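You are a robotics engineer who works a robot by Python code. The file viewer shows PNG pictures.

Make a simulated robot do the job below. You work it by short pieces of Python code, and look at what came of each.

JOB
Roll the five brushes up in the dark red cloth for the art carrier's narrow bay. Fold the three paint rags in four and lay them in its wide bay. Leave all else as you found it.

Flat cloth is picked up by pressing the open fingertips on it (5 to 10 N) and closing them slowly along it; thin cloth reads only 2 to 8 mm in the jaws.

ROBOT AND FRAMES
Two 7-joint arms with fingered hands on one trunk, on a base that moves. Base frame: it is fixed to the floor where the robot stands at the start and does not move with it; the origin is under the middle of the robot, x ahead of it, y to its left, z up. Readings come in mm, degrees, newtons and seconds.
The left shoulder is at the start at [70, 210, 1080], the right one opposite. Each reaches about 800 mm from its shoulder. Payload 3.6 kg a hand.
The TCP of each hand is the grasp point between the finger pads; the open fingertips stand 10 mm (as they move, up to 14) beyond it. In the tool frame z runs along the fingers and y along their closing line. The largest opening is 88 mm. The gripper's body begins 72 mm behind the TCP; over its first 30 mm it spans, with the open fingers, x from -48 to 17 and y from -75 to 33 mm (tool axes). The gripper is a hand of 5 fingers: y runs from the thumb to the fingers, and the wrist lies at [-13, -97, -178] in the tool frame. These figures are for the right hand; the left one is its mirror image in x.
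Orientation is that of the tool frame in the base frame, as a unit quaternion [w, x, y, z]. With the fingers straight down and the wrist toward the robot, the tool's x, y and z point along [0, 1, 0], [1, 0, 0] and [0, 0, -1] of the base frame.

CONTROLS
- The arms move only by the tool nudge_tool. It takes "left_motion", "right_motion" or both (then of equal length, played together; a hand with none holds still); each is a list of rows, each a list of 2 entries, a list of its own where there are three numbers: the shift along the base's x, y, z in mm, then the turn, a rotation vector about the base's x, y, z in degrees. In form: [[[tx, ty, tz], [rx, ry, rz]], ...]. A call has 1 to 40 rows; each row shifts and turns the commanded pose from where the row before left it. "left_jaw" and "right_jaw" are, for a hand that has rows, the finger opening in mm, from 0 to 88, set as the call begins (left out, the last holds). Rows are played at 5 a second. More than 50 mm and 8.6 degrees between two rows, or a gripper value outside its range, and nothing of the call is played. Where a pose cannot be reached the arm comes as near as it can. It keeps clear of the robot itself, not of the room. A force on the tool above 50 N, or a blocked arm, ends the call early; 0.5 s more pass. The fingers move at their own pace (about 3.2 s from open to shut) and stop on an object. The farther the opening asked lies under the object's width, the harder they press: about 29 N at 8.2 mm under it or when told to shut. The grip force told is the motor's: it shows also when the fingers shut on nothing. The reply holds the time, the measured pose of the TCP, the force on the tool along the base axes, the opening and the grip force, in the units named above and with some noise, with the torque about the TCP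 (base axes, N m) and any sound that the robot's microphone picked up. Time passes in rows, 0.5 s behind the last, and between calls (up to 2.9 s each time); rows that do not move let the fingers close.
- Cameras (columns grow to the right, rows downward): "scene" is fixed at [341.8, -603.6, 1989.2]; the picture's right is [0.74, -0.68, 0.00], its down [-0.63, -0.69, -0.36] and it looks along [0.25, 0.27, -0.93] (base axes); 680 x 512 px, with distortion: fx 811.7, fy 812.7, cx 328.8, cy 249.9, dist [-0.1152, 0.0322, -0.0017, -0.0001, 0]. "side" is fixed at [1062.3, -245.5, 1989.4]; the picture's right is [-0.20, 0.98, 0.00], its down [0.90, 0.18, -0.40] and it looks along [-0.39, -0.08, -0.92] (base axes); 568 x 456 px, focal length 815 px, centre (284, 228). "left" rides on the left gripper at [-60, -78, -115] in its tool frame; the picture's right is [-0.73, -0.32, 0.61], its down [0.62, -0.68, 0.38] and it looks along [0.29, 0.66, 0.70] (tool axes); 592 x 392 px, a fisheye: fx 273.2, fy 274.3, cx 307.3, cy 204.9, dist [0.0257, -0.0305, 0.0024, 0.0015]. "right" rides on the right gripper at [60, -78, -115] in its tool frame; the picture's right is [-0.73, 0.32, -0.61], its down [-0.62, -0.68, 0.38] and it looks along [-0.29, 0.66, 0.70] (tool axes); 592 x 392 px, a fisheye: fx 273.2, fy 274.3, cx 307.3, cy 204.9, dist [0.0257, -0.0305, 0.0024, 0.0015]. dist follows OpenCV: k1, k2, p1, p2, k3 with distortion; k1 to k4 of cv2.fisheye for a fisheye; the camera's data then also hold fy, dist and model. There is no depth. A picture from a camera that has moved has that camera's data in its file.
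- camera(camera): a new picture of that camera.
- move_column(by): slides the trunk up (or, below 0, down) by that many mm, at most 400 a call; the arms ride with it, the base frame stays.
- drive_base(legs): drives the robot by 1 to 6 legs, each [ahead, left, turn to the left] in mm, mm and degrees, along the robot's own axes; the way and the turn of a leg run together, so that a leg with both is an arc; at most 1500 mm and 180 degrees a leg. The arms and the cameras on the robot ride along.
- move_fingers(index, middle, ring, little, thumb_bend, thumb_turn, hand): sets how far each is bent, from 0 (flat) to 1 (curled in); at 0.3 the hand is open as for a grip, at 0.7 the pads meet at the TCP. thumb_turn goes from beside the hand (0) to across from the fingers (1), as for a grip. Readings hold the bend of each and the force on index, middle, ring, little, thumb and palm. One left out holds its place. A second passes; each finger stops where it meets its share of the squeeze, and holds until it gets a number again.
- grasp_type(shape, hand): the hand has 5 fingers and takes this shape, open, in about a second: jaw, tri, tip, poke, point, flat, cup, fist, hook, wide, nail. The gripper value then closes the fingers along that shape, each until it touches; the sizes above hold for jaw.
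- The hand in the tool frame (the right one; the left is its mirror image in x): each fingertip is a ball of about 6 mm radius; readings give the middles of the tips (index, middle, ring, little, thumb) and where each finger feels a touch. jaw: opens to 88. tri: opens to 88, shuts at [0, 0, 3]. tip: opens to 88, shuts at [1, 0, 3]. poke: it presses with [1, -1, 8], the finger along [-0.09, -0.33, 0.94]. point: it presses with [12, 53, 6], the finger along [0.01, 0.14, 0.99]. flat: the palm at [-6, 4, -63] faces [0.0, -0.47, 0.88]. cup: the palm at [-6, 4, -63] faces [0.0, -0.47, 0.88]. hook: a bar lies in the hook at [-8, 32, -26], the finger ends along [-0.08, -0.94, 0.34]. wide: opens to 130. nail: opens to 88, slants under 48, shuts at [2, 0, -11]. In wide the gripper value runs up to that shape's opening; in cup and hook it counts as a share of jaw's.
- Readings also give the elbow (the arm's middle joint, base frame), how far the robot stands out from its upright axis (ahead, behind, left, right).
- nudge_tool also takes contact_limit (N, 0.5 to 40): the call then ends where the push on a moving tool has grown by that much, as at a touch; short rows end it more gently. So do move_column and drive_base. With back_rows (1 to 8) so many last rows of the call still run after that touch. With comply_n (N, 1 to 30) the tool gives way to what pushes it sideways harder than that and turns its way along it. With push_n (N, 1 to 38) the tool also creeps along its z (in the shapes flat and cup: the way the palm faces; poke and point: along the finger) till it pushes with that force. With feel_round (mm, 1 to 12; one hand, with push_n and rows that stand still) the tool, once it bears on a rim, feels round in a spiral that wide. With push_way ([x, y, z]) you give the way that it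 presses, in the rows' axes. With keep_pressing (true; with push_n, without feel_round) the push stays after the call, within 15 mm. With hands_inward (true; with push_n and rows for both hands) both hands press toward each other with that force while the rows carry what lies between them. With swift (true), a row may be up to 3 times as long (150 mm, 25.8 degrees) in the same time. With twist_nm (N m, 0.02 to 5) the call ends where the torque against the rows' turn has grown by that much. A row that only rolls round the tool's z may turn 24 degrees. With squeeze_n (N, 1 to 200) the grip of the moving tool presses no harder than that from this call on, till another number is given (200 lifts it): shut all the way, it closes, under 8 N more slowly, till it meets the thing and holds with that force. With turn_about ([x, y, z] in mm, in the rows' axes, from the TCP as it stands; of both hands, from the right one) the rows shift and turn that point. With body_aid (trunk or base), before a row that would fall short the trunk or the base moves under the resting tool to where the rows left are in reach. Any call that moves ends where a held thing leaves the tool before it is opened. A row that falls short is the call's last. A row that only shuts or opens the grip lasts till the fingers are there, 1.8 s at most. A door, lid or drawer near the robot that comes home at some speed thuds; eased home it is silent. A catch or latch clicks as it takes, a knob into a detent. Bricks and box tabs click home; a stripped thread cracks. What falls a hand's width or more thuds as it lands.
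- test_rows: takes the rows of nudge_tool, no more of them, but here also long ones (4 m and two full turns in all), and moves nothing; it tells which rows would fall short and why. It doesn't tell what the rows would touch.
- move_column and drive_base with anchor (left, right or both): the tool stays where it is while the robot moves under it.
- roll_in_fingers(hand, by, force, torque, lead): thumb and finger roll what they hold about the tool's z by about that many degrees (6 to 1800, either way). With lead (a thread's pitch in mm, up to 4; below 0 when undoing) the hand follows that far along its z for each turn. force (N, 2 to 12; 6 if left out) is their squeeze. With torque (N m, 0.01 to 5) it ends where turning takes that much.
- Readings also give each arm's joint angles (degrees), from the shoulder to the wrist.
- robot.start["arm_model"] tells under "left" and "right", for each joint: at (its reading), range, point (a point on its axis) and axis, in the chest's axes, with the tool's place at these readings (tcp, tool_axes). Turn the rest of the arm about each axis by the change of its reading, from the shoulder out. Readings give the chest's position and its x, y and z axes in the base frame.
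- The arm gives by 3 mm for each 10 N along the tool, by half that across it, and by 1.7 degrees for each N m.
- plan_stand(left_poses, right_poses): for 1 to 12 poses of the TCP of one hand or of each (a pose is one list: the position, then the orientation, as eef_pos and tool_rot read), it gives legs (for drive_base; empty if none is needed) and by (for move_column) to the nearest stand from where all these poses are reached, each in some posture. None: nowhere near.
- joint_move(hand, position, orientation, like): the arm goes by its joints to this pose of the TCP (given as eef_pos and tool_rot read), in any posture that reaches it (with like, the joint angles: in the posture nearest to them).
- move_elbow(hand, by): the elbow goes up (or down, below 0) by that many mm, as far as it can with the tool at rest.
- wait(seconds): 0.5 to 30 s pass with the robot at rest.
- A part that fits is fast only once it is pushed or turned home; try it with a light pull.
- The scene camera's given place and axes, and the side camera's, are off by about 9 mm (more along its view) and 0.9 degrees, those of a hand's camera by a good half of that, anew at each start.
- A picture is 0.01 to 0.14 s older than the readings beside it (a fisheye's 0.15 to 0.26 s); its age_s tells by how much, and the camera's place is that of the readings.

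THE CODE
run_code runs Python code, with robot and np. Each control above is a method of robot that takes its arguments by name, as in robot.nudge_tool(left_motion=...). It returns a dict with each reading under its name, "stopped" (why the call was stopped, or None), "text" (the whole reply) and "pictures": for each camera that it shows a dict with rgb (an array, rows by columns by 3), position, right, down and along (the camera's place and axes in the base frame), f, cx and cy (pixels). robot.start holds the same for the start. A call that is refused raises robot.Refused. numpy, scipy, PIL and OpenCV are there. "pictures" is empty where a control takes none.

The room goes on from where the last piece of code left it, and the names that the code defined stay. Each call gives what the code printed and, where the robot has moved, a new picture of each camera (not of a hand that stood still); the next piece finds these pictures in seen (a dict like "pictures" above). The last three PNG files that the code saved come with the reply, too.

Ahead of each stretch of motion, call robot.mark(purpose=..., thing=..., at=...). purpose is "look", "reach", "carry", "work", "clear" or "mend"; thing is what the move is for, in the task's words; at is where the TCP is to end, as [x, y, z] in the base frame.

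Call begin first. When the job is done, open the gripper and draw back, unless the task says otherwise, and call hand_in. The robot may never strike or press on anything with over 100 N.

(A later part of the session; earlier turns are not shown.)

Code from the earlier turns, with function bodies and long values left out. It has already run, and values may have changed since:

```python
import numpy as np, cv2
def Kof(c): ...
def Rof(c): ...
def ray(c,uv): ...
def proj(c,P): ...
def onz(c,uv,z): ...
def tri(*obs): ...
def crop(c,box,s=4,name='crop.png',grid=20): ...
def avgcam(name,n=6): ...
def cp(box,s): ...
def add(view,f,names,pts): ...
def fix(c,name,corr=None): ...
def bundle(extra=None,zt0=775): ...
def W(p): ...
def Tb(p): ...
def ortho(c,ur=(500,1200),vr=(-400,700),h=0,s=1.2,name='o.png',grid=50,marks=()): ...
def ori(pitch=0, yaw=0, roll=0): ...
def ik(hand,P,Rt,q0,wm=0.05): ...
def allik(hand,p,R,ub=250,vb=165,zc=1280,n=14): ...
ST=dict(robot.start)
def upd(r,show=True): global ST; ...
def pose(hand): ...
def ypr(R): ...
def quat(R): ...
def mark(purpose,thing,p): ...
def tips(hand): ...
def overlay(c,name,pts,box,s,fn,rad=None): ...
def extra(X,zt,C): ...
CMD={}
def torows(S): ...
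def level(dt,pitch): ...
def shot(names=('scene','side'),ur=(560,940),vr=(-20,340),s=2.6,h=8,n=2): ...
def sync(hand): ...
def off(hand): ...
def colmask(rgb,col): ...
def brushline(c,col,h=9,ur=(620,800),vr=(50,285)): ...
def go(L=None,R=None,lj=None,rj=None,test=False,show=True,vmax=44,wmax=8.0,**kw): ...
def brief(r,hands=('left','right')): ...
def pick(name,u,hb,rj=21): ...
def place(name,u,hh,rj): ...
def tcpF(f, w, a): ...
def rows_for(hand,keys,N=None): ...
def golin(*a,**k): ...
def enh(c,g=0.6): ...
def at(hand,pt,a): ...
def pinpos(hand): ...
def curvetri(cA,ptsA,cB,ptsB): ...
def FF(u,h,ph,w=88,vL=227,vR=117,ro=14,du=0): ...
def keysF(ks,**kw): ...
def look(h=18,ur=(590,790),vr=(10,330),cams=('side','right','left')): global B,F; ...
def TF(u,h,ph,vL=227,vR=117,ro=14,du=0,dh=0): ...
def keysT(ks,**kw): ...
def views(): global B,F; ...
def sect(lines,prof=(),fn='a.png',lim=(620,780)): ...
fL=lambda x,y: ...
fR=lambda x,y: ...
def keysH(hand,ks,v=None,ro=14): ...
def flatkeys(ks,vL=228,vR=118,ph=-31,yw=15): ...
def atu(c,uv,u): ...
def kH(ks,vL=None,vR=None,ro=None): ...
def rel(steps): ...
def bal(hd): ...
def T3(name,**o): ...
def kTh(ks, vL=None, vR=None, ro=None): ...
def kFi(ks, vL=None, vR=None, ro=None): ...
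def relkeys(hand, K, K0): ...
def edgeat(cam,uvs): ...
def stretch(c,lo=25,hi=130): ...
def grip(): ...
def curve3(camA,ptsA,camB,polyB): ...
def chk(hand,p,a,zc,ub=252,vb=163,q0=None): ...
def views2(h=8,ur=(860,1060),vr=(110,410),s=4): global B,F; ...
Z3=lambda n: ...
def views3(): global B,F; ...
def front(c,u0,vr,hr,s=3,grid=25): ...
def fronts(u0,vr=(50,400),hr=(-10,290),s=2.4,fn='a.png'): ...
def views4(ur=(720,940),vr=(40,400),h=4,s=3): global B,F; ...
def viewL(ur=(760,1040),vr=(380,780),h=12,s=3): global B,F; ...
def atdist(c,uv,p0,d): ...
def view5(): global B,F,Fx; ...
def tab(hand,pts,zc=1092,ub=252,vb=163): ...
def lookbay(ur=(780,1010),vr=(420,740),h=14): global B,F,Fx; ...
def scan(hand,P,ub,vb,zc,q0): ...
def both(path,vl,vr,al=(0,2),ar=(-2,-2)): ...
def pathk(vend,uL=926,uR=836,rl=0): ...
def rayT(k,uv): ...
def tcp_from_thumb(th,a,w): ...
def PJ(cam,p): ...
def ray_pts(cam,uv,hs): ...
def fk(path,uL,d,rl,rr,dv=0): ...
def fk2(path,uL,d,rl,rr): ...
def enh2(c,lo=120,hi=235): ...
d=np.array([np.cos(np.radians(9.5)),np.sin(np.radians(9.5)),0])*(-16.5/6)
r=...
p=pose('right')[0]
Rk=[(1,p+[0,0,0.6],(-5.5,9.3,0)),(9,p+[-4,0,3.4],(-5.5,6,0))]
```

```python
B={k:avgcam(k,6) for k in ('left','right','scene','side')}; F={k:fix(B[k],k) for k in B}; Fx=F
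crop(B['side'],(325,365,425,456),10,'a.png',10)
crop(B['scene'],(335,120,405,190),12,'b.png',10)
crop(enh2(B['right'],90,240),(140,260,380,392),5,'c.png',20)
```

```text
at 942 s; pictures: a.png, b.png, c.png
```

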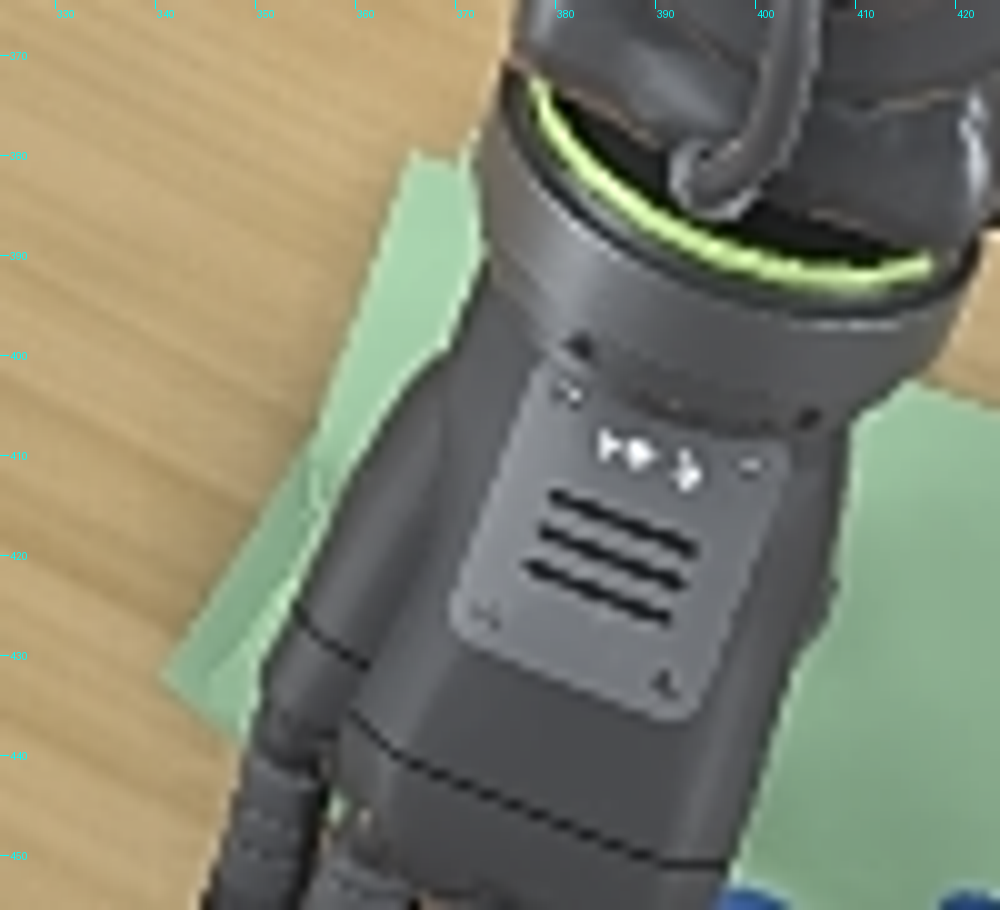

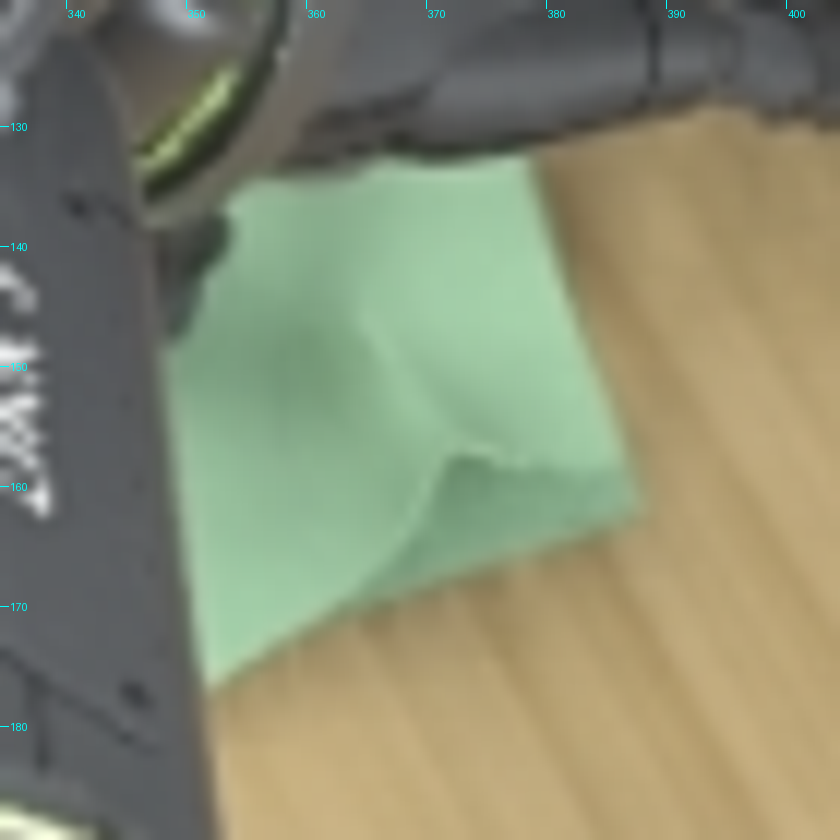

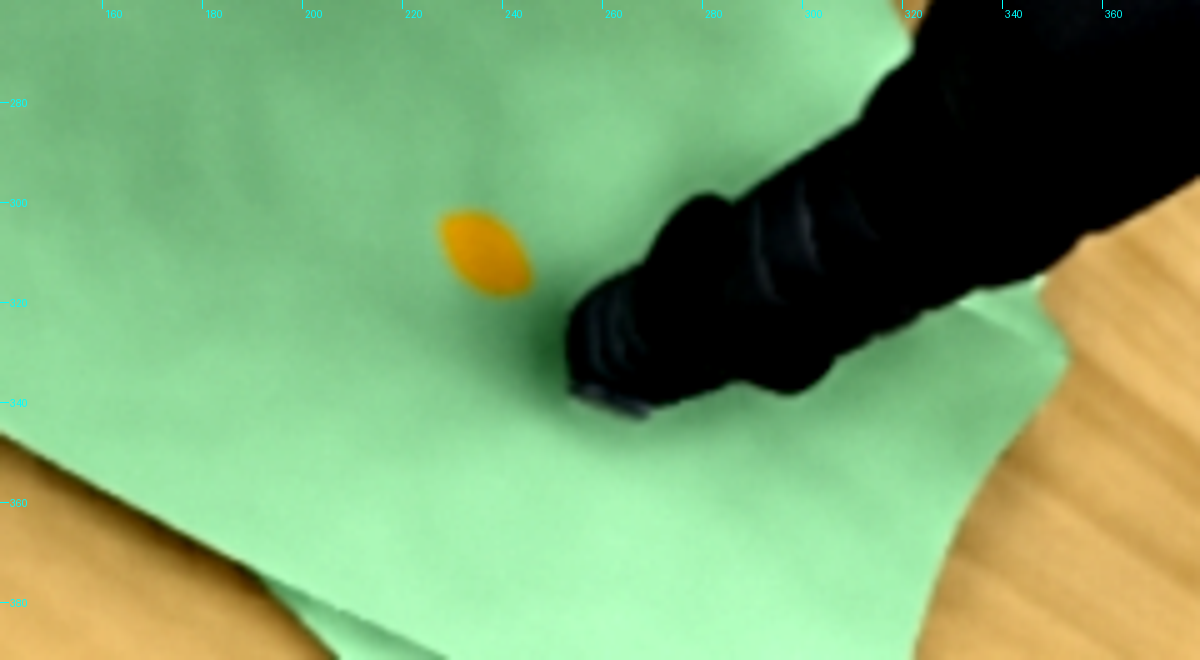

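```python
sync('left'); sync('right')
pl=pose('left')[0]; pr=pose('right')[0]
Lk=[(2,pl+[0,0,22],(-0.5,-7,0)),(5,(848,306,44),(-0.5,-2,0)),(9,(832,312,19),(-0.6,0,0))]
Rk=[(2,pr+[0,0,22],(-4,5,0)),(5,(826,103,48),(-1.5,1,0)),(9,(806,95,19),(-0.6,0,0))]
r=go(L=Lk,R=Rk,test=True)
if 'every row' in r['text']:
    mark('mend','green paint rag',(832,312,16))
    go(L=Lk,R=Rk,lj=39,rj=39)
    print(tips('left').round(0),tips('right').round(0))
    print([k for k in ST if 'torque' in k], [ST[k] for k in ST if 'torque' in k])
    views4((740,960),(40,400),6,3)
```

```text
9 every row is in reach
left fingertips at the last pose, as now bent (base frame): [[925.0, 34.0, 813.0], [929.0, 47.0, 813.0], [933.0, 61.0, 816.0], [938.0, 73.0, 828.0], [849.0, 63.0, 811.0]]
right fingertips at the last pose, as now bent (base frame): [[844.0, -158.0, 813.0], [841.0, -172.0, 813.0], [838.0, -186.0, 816.0], [832.0, -197.0, 831.0], [752.0, -134.0, 812.0]]
t 944.4 stopped None
 L p [833.3 312.2  19.3] pyr [-1.1  0.1 -0.1] F [0.2 0.1 0.6] w 38.9 g 0.1 ff [0.0, 0.0, 0.0, 0.0, 0.1, 0.0] q [72, 39, -103, 103, 29, -62, 87] touch None
 R p [806.8  94.9  18.8] pyr [-0.9 -0.3 -0.2] F [ 1.  -0.8  0.3] w 38.4 g 0.0 ff [0.0, 0.0, 0.0, 0.0, 0.0, 0.0] q [70, 36, -102, 107, 26, -69, 90] touch None
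[[859. 308.  17.]
 [858. 321.  17.]
 [859. 335.  19.]
 [860. 349.  30.]
 [808. 313.  16.]] [[832.  99.  16.]
 [832.  86.  16.]
 [832.  72.  18.]
 [834.  60.  30.]
 [780.  95.  16.]]
[] []
at 944 s; pictures: scene, right, left, side, c.png, b.png, a.png
```

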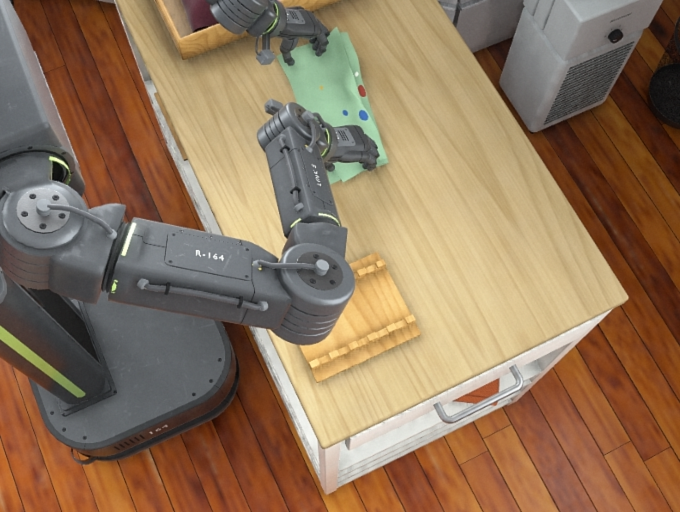

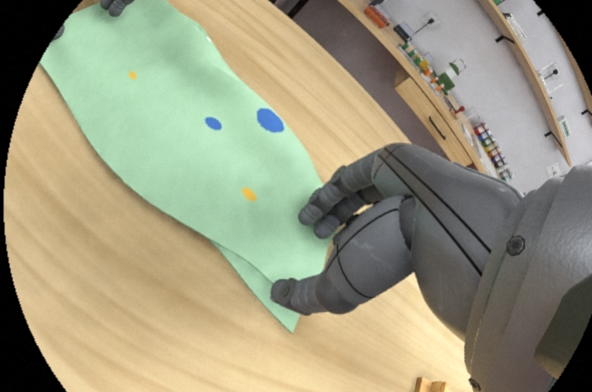

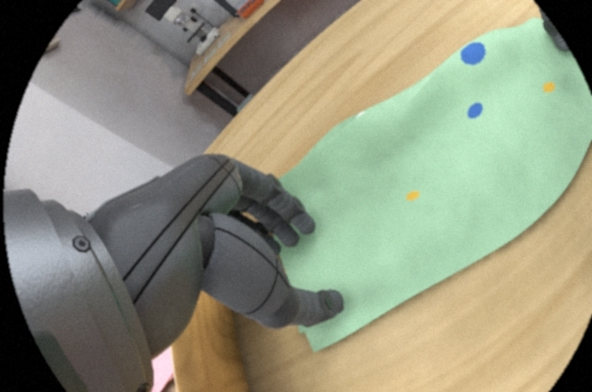

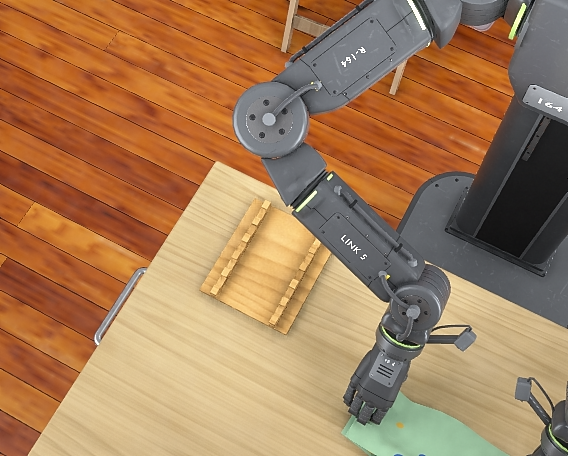

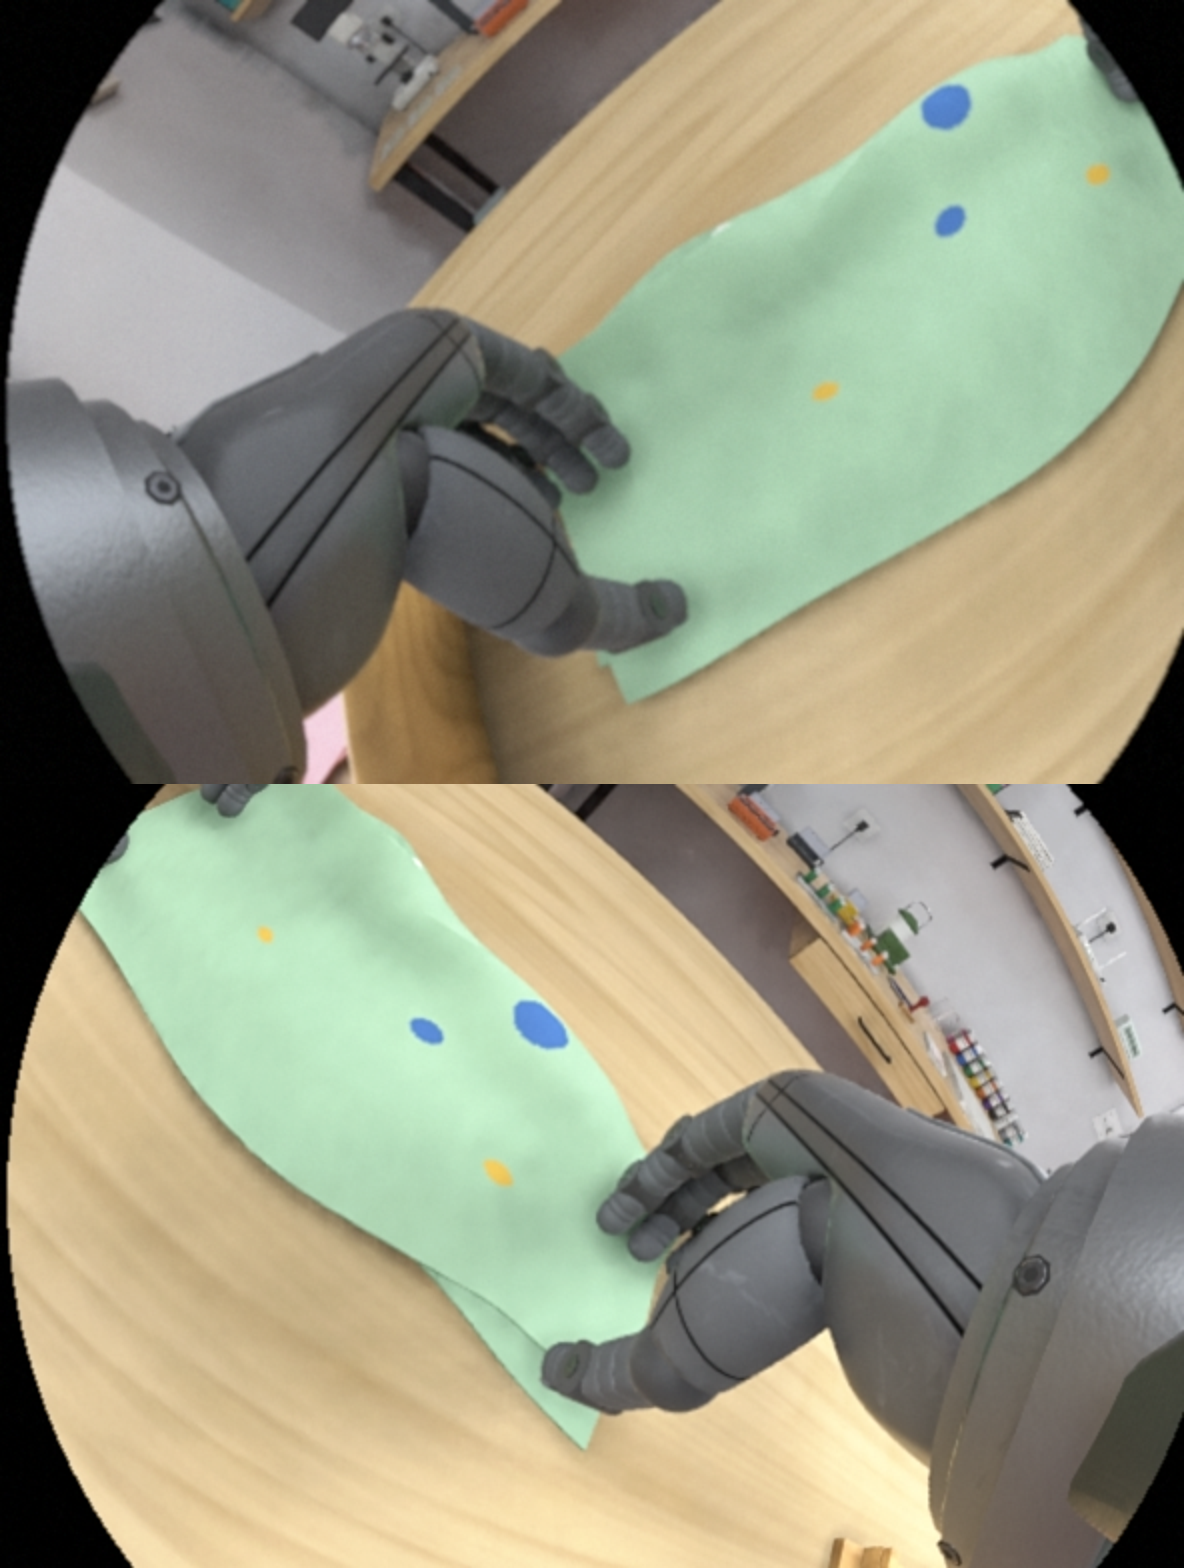

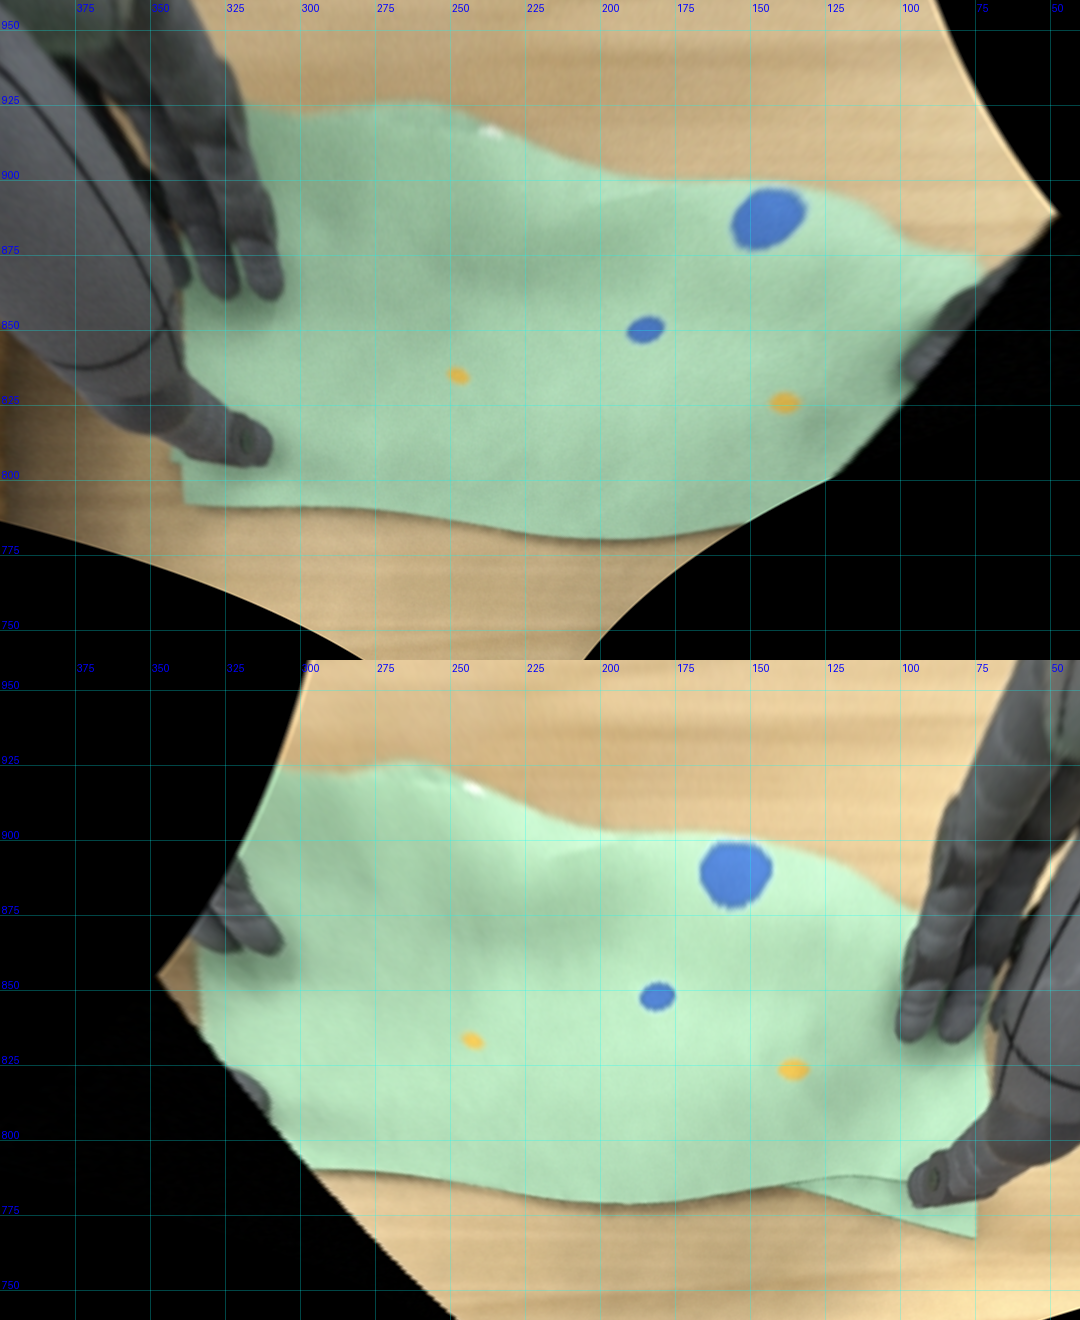

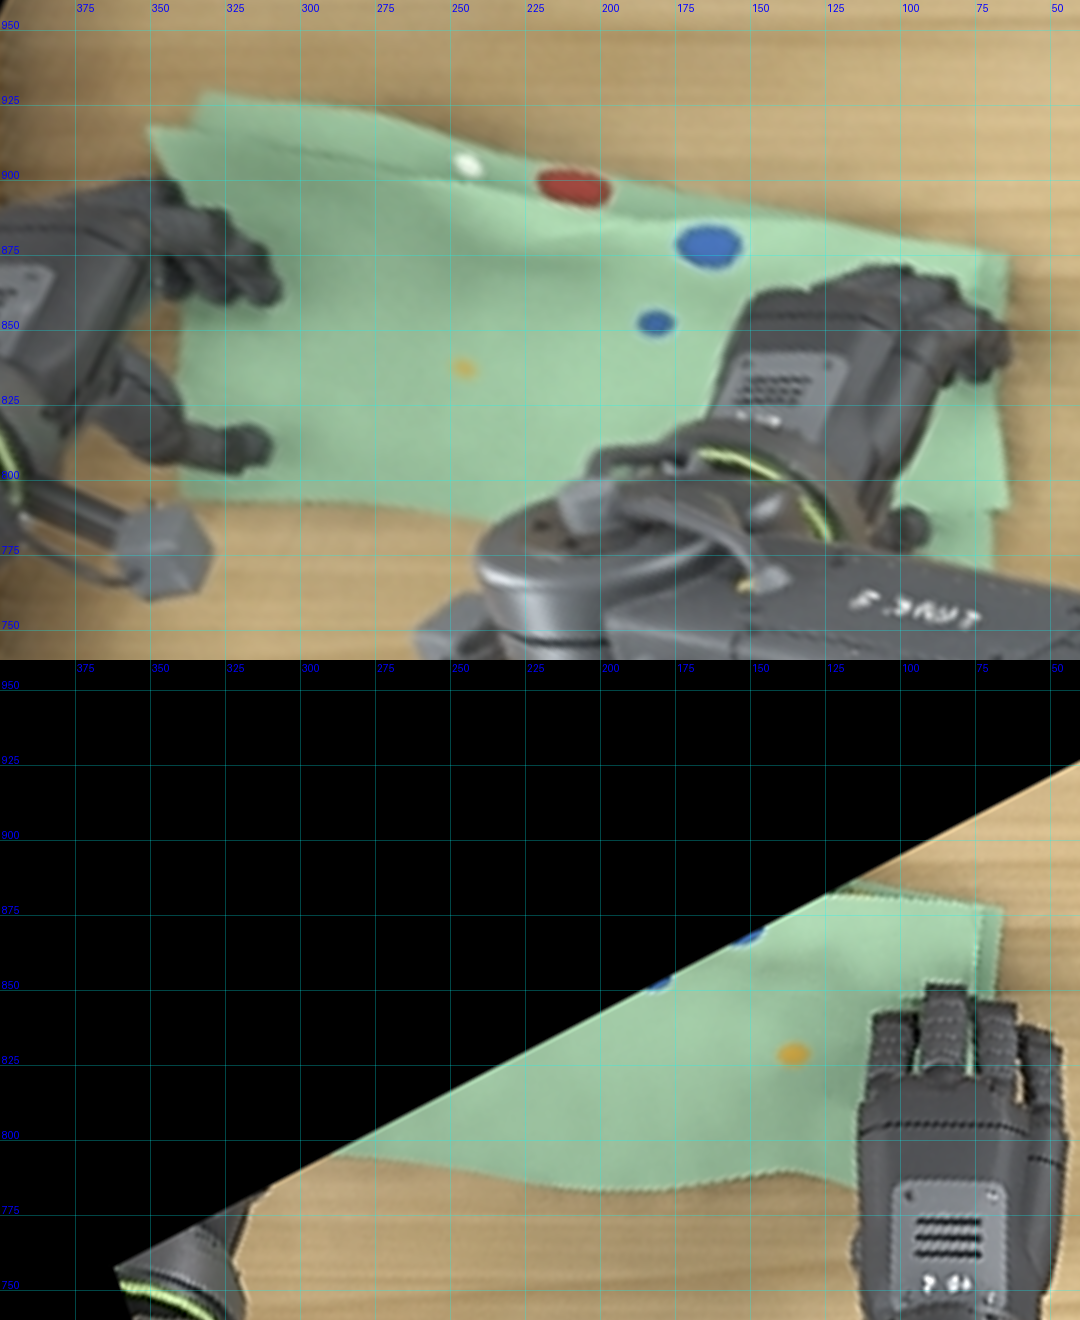

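```python
r=robot.nudge_tool(left_motion=rel([(5,0,0),(3,0,0)])+Z3(6),right_motion=Z3(8),left_jaw=39,right_jaw=39,push_n=7,push_way=[0,0,-1]); upd(r); sync('left'); sync('right')
print(tips('left').round(1),tips('right').round(1))
print([ (k,r[k]) for k in r if 'orq' in k or 'oment' in k or 'twist' in k])
print([k for k in r])
```

```text
t 946.7 stopped None
 L p [840.7 312.1  16.4] pyr [-1.   0.1 -0. ] F [-0.4 -0.1  8.4] w 38.4 g 0.0 ff [0.1, 0.0, 0.0, 0.1, 0.0, 0.0] q [72, 38, -102, 100, 29, -60, 86] touch None
 R p [806.4  95.1  15.2] pyr [-1.1 -0.2 -0.2] F [ 2.3 -0.6  7.2] w 39.4 g 0.1 ff [0.0, 0.0, 0.0, 0.0, 0.0, 0.0] q [69, 35, -102, 106, 26, -68, 91] touch None
[[866.1 307.6  13.6]
 [866.1 321.5  12.8]
 [866.1 335.3  16.5]
 [867.6 348.5  27.2]
 [815.2 312.7  13.2]] [[831.9  99.7  12.4]
 [832.3  86.   12.4]
 [832.1  72.2  14.6]
 [834.1  59.9  26.1]
 [780.   95.6  12.6]]
[('left_moment', [0.14, 0.32, 0.01]), ('right_moment', [0.1, 0.04, 0.11])]
['stopped', 'text', 't', 'left_eef_pos', 'left_tool_rot', 'left_contact_force', 'left_mean force', 'left_moment', 'left_gripper_width', 'left_gripper_force', 'left_shape', 'left_bend', 'left_finger forces', 'left_fingertips', 'left_joint angles', 'left_elbow', 'right_eef_pos', 'right_tool_rot', 'right_contact_force', 'right_mean force', 'right_moment', 'right_gripper_width', 'right_gripper_force', 'right_shape', 'right_bend', 'right_finger forces', 'right_fingertips', 'right_joint angles', 'right_elbow', "left joints allow a turn about the tool's z of", "right joints allow a turn about the tool's z of", 'trunk travel left (down, up)', 'robot x, y, heading', 'stands out', 'chest position', 'chest axes', 'pictures']
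at 947 s; pictures: scene, right, left, side
```

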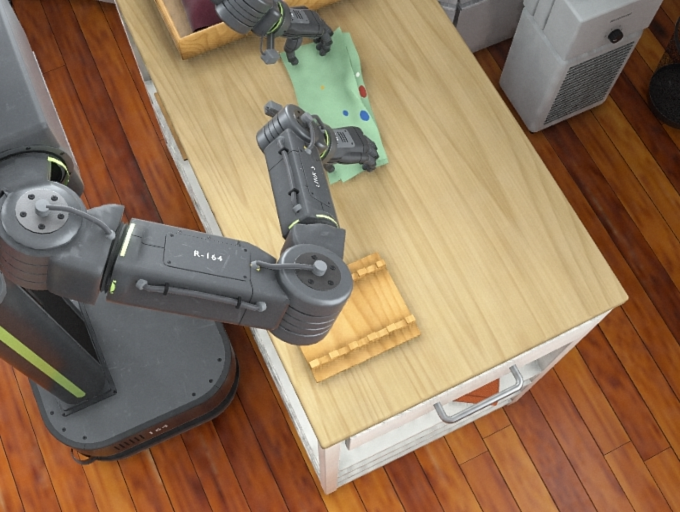

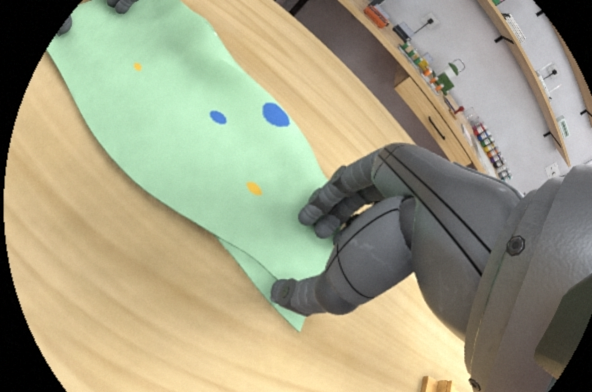

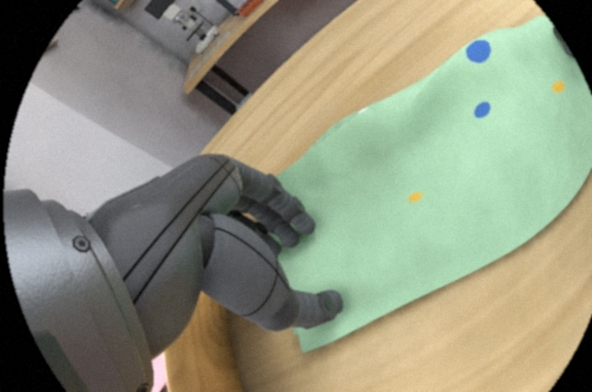

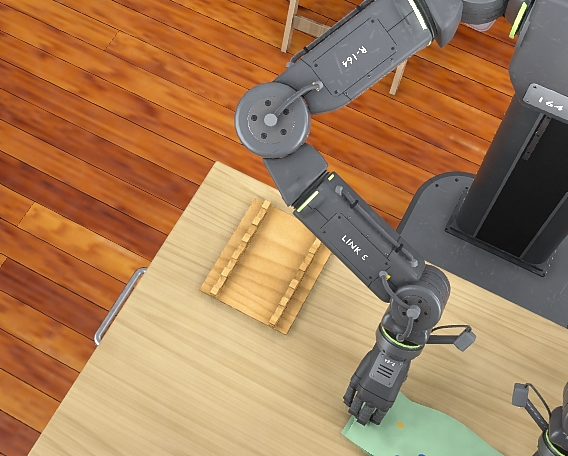

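```python
views4((740,960),(40,400),6,3)
crop(enh2(B['left'],80,230),(240,180,420,380),6,'c.png',20)
```

```text
at 947 s; pictures: b.png, a.png, c.png
```

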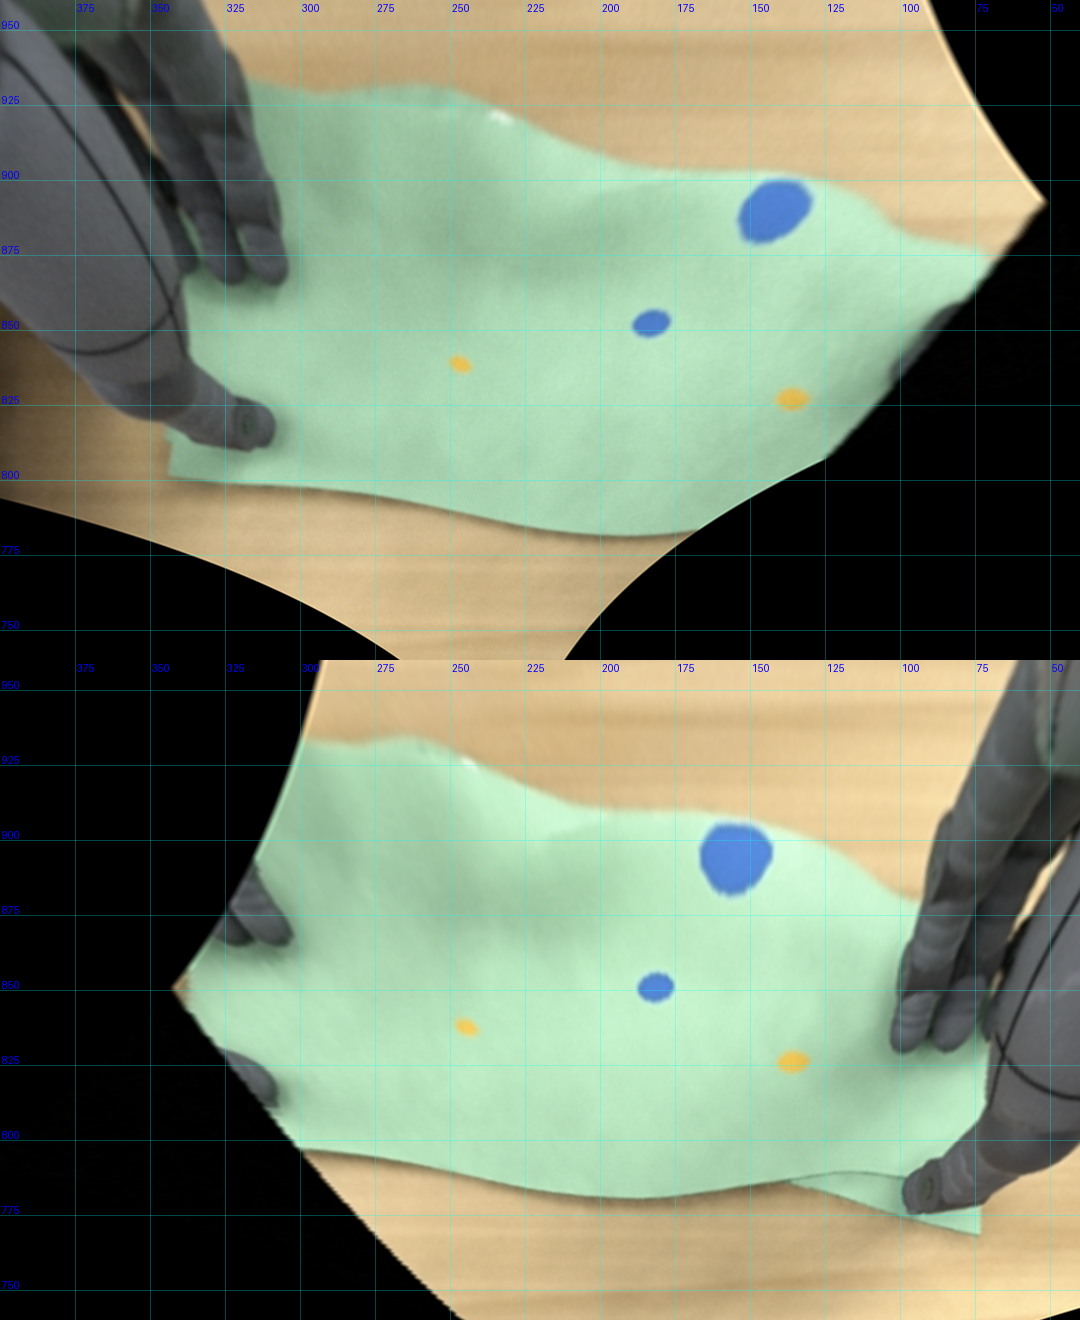

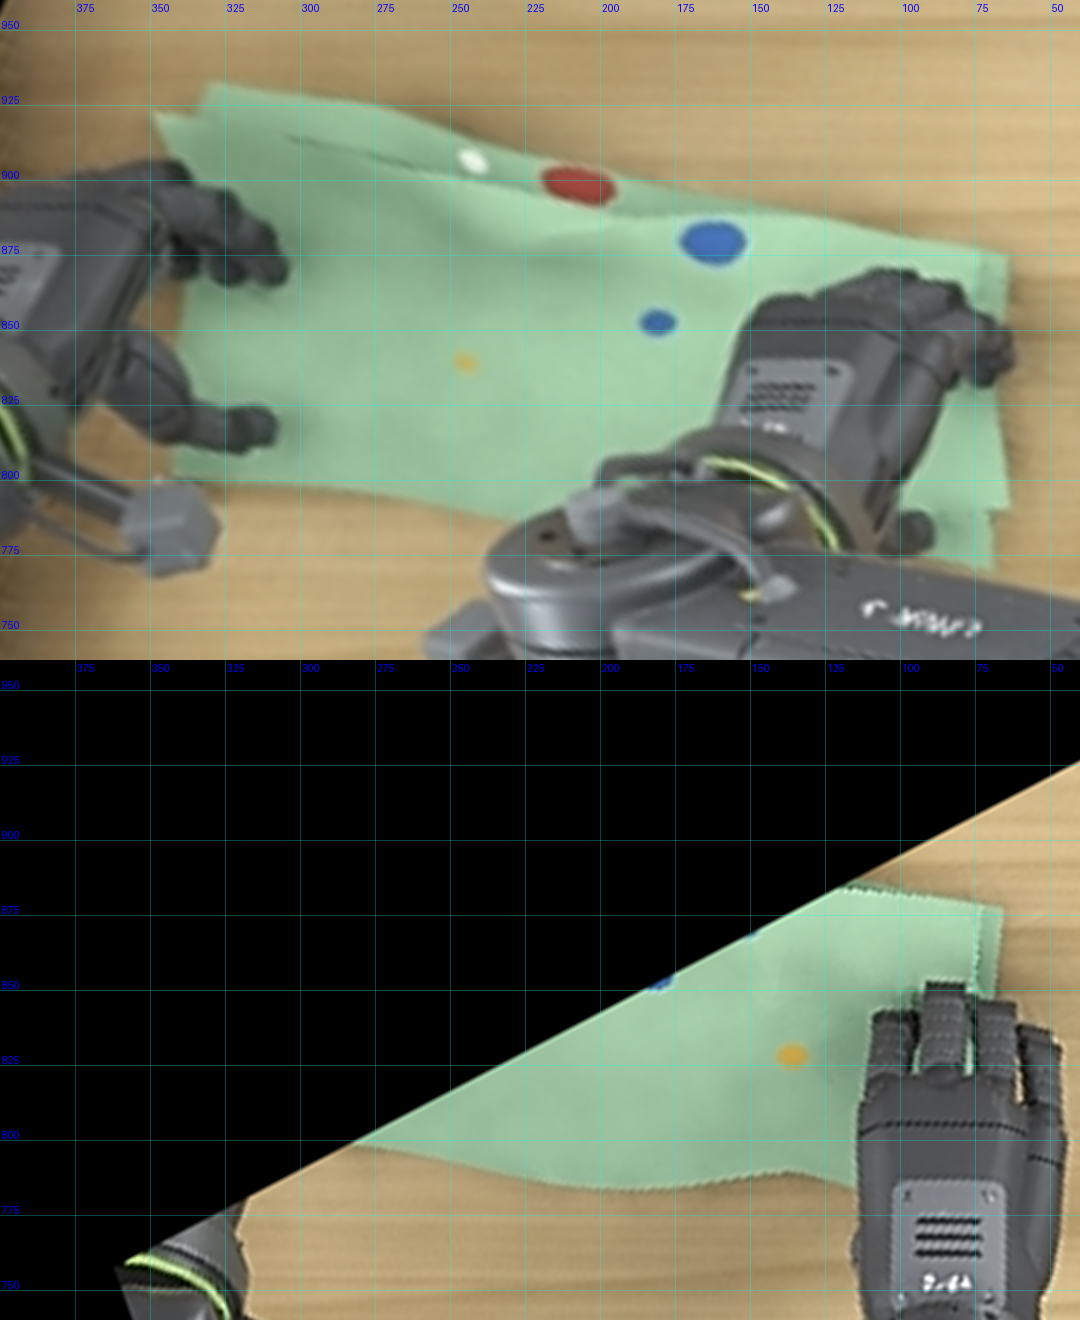

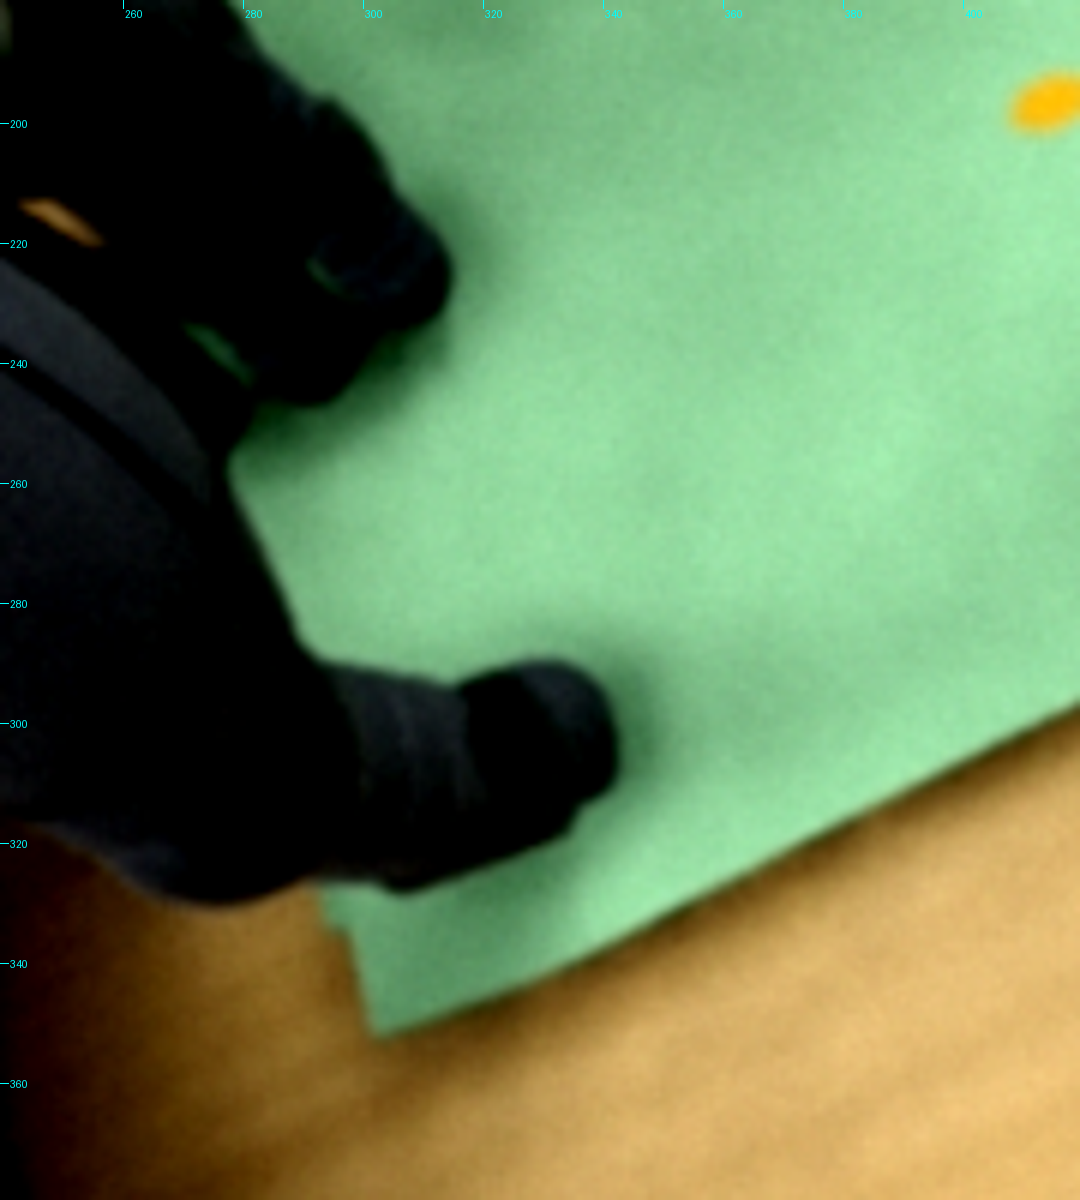

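```python
r=robot.nudge_tool(left_motion=Z3(7),right_motion=Z3(7),left_jaw=8,right_jaw=8,push_n=7,push_way=[0,0,-1]); upd(r); sync('left'); sync('right')
print(tips('left').round(1),tips('right').round(1))
views4((740,960),(40,400),6,3)
```

```text
t 950.0 stopped None
 L p [841.5 311.6  15.8] pyr [-1.3  0.1 -0.2] F [ 1.7 -0.7  7.3] w 5.3 g 1.2 ff [0.1, 0.1, 0.1, 0.0, 0.0, 0.0] q [71, 38, -102, 100, 29, -61, 86] touch None
 R p [807.2  95.3  15.1] pyr [-1.  -0.2 -0.2] F [1.3 0.2 5.2] w 3.6 g 1.0 ff [0.0, 0.1, 0.0, 0.1, 0.0, 0.0] q [69, 35, -102, 106, 26, -68, 90] touch None
[[849.9 306.8  11.7]
 [849.1 320.6  12.5]
 [843.1 334.5  15.7]
 [845.3 347.4  25.6]
 [832.8 310.9  13.7]] [[812.1 100.   12.2]
 [813.8  86.3  13.1]
 [808.7  71.9  15.1]
 [809.9  59.8  24.6]
 [798.   95.1  12.3]]
at 950 s; pictures: scene, right, left, side, c.png, b.png, a.png
```

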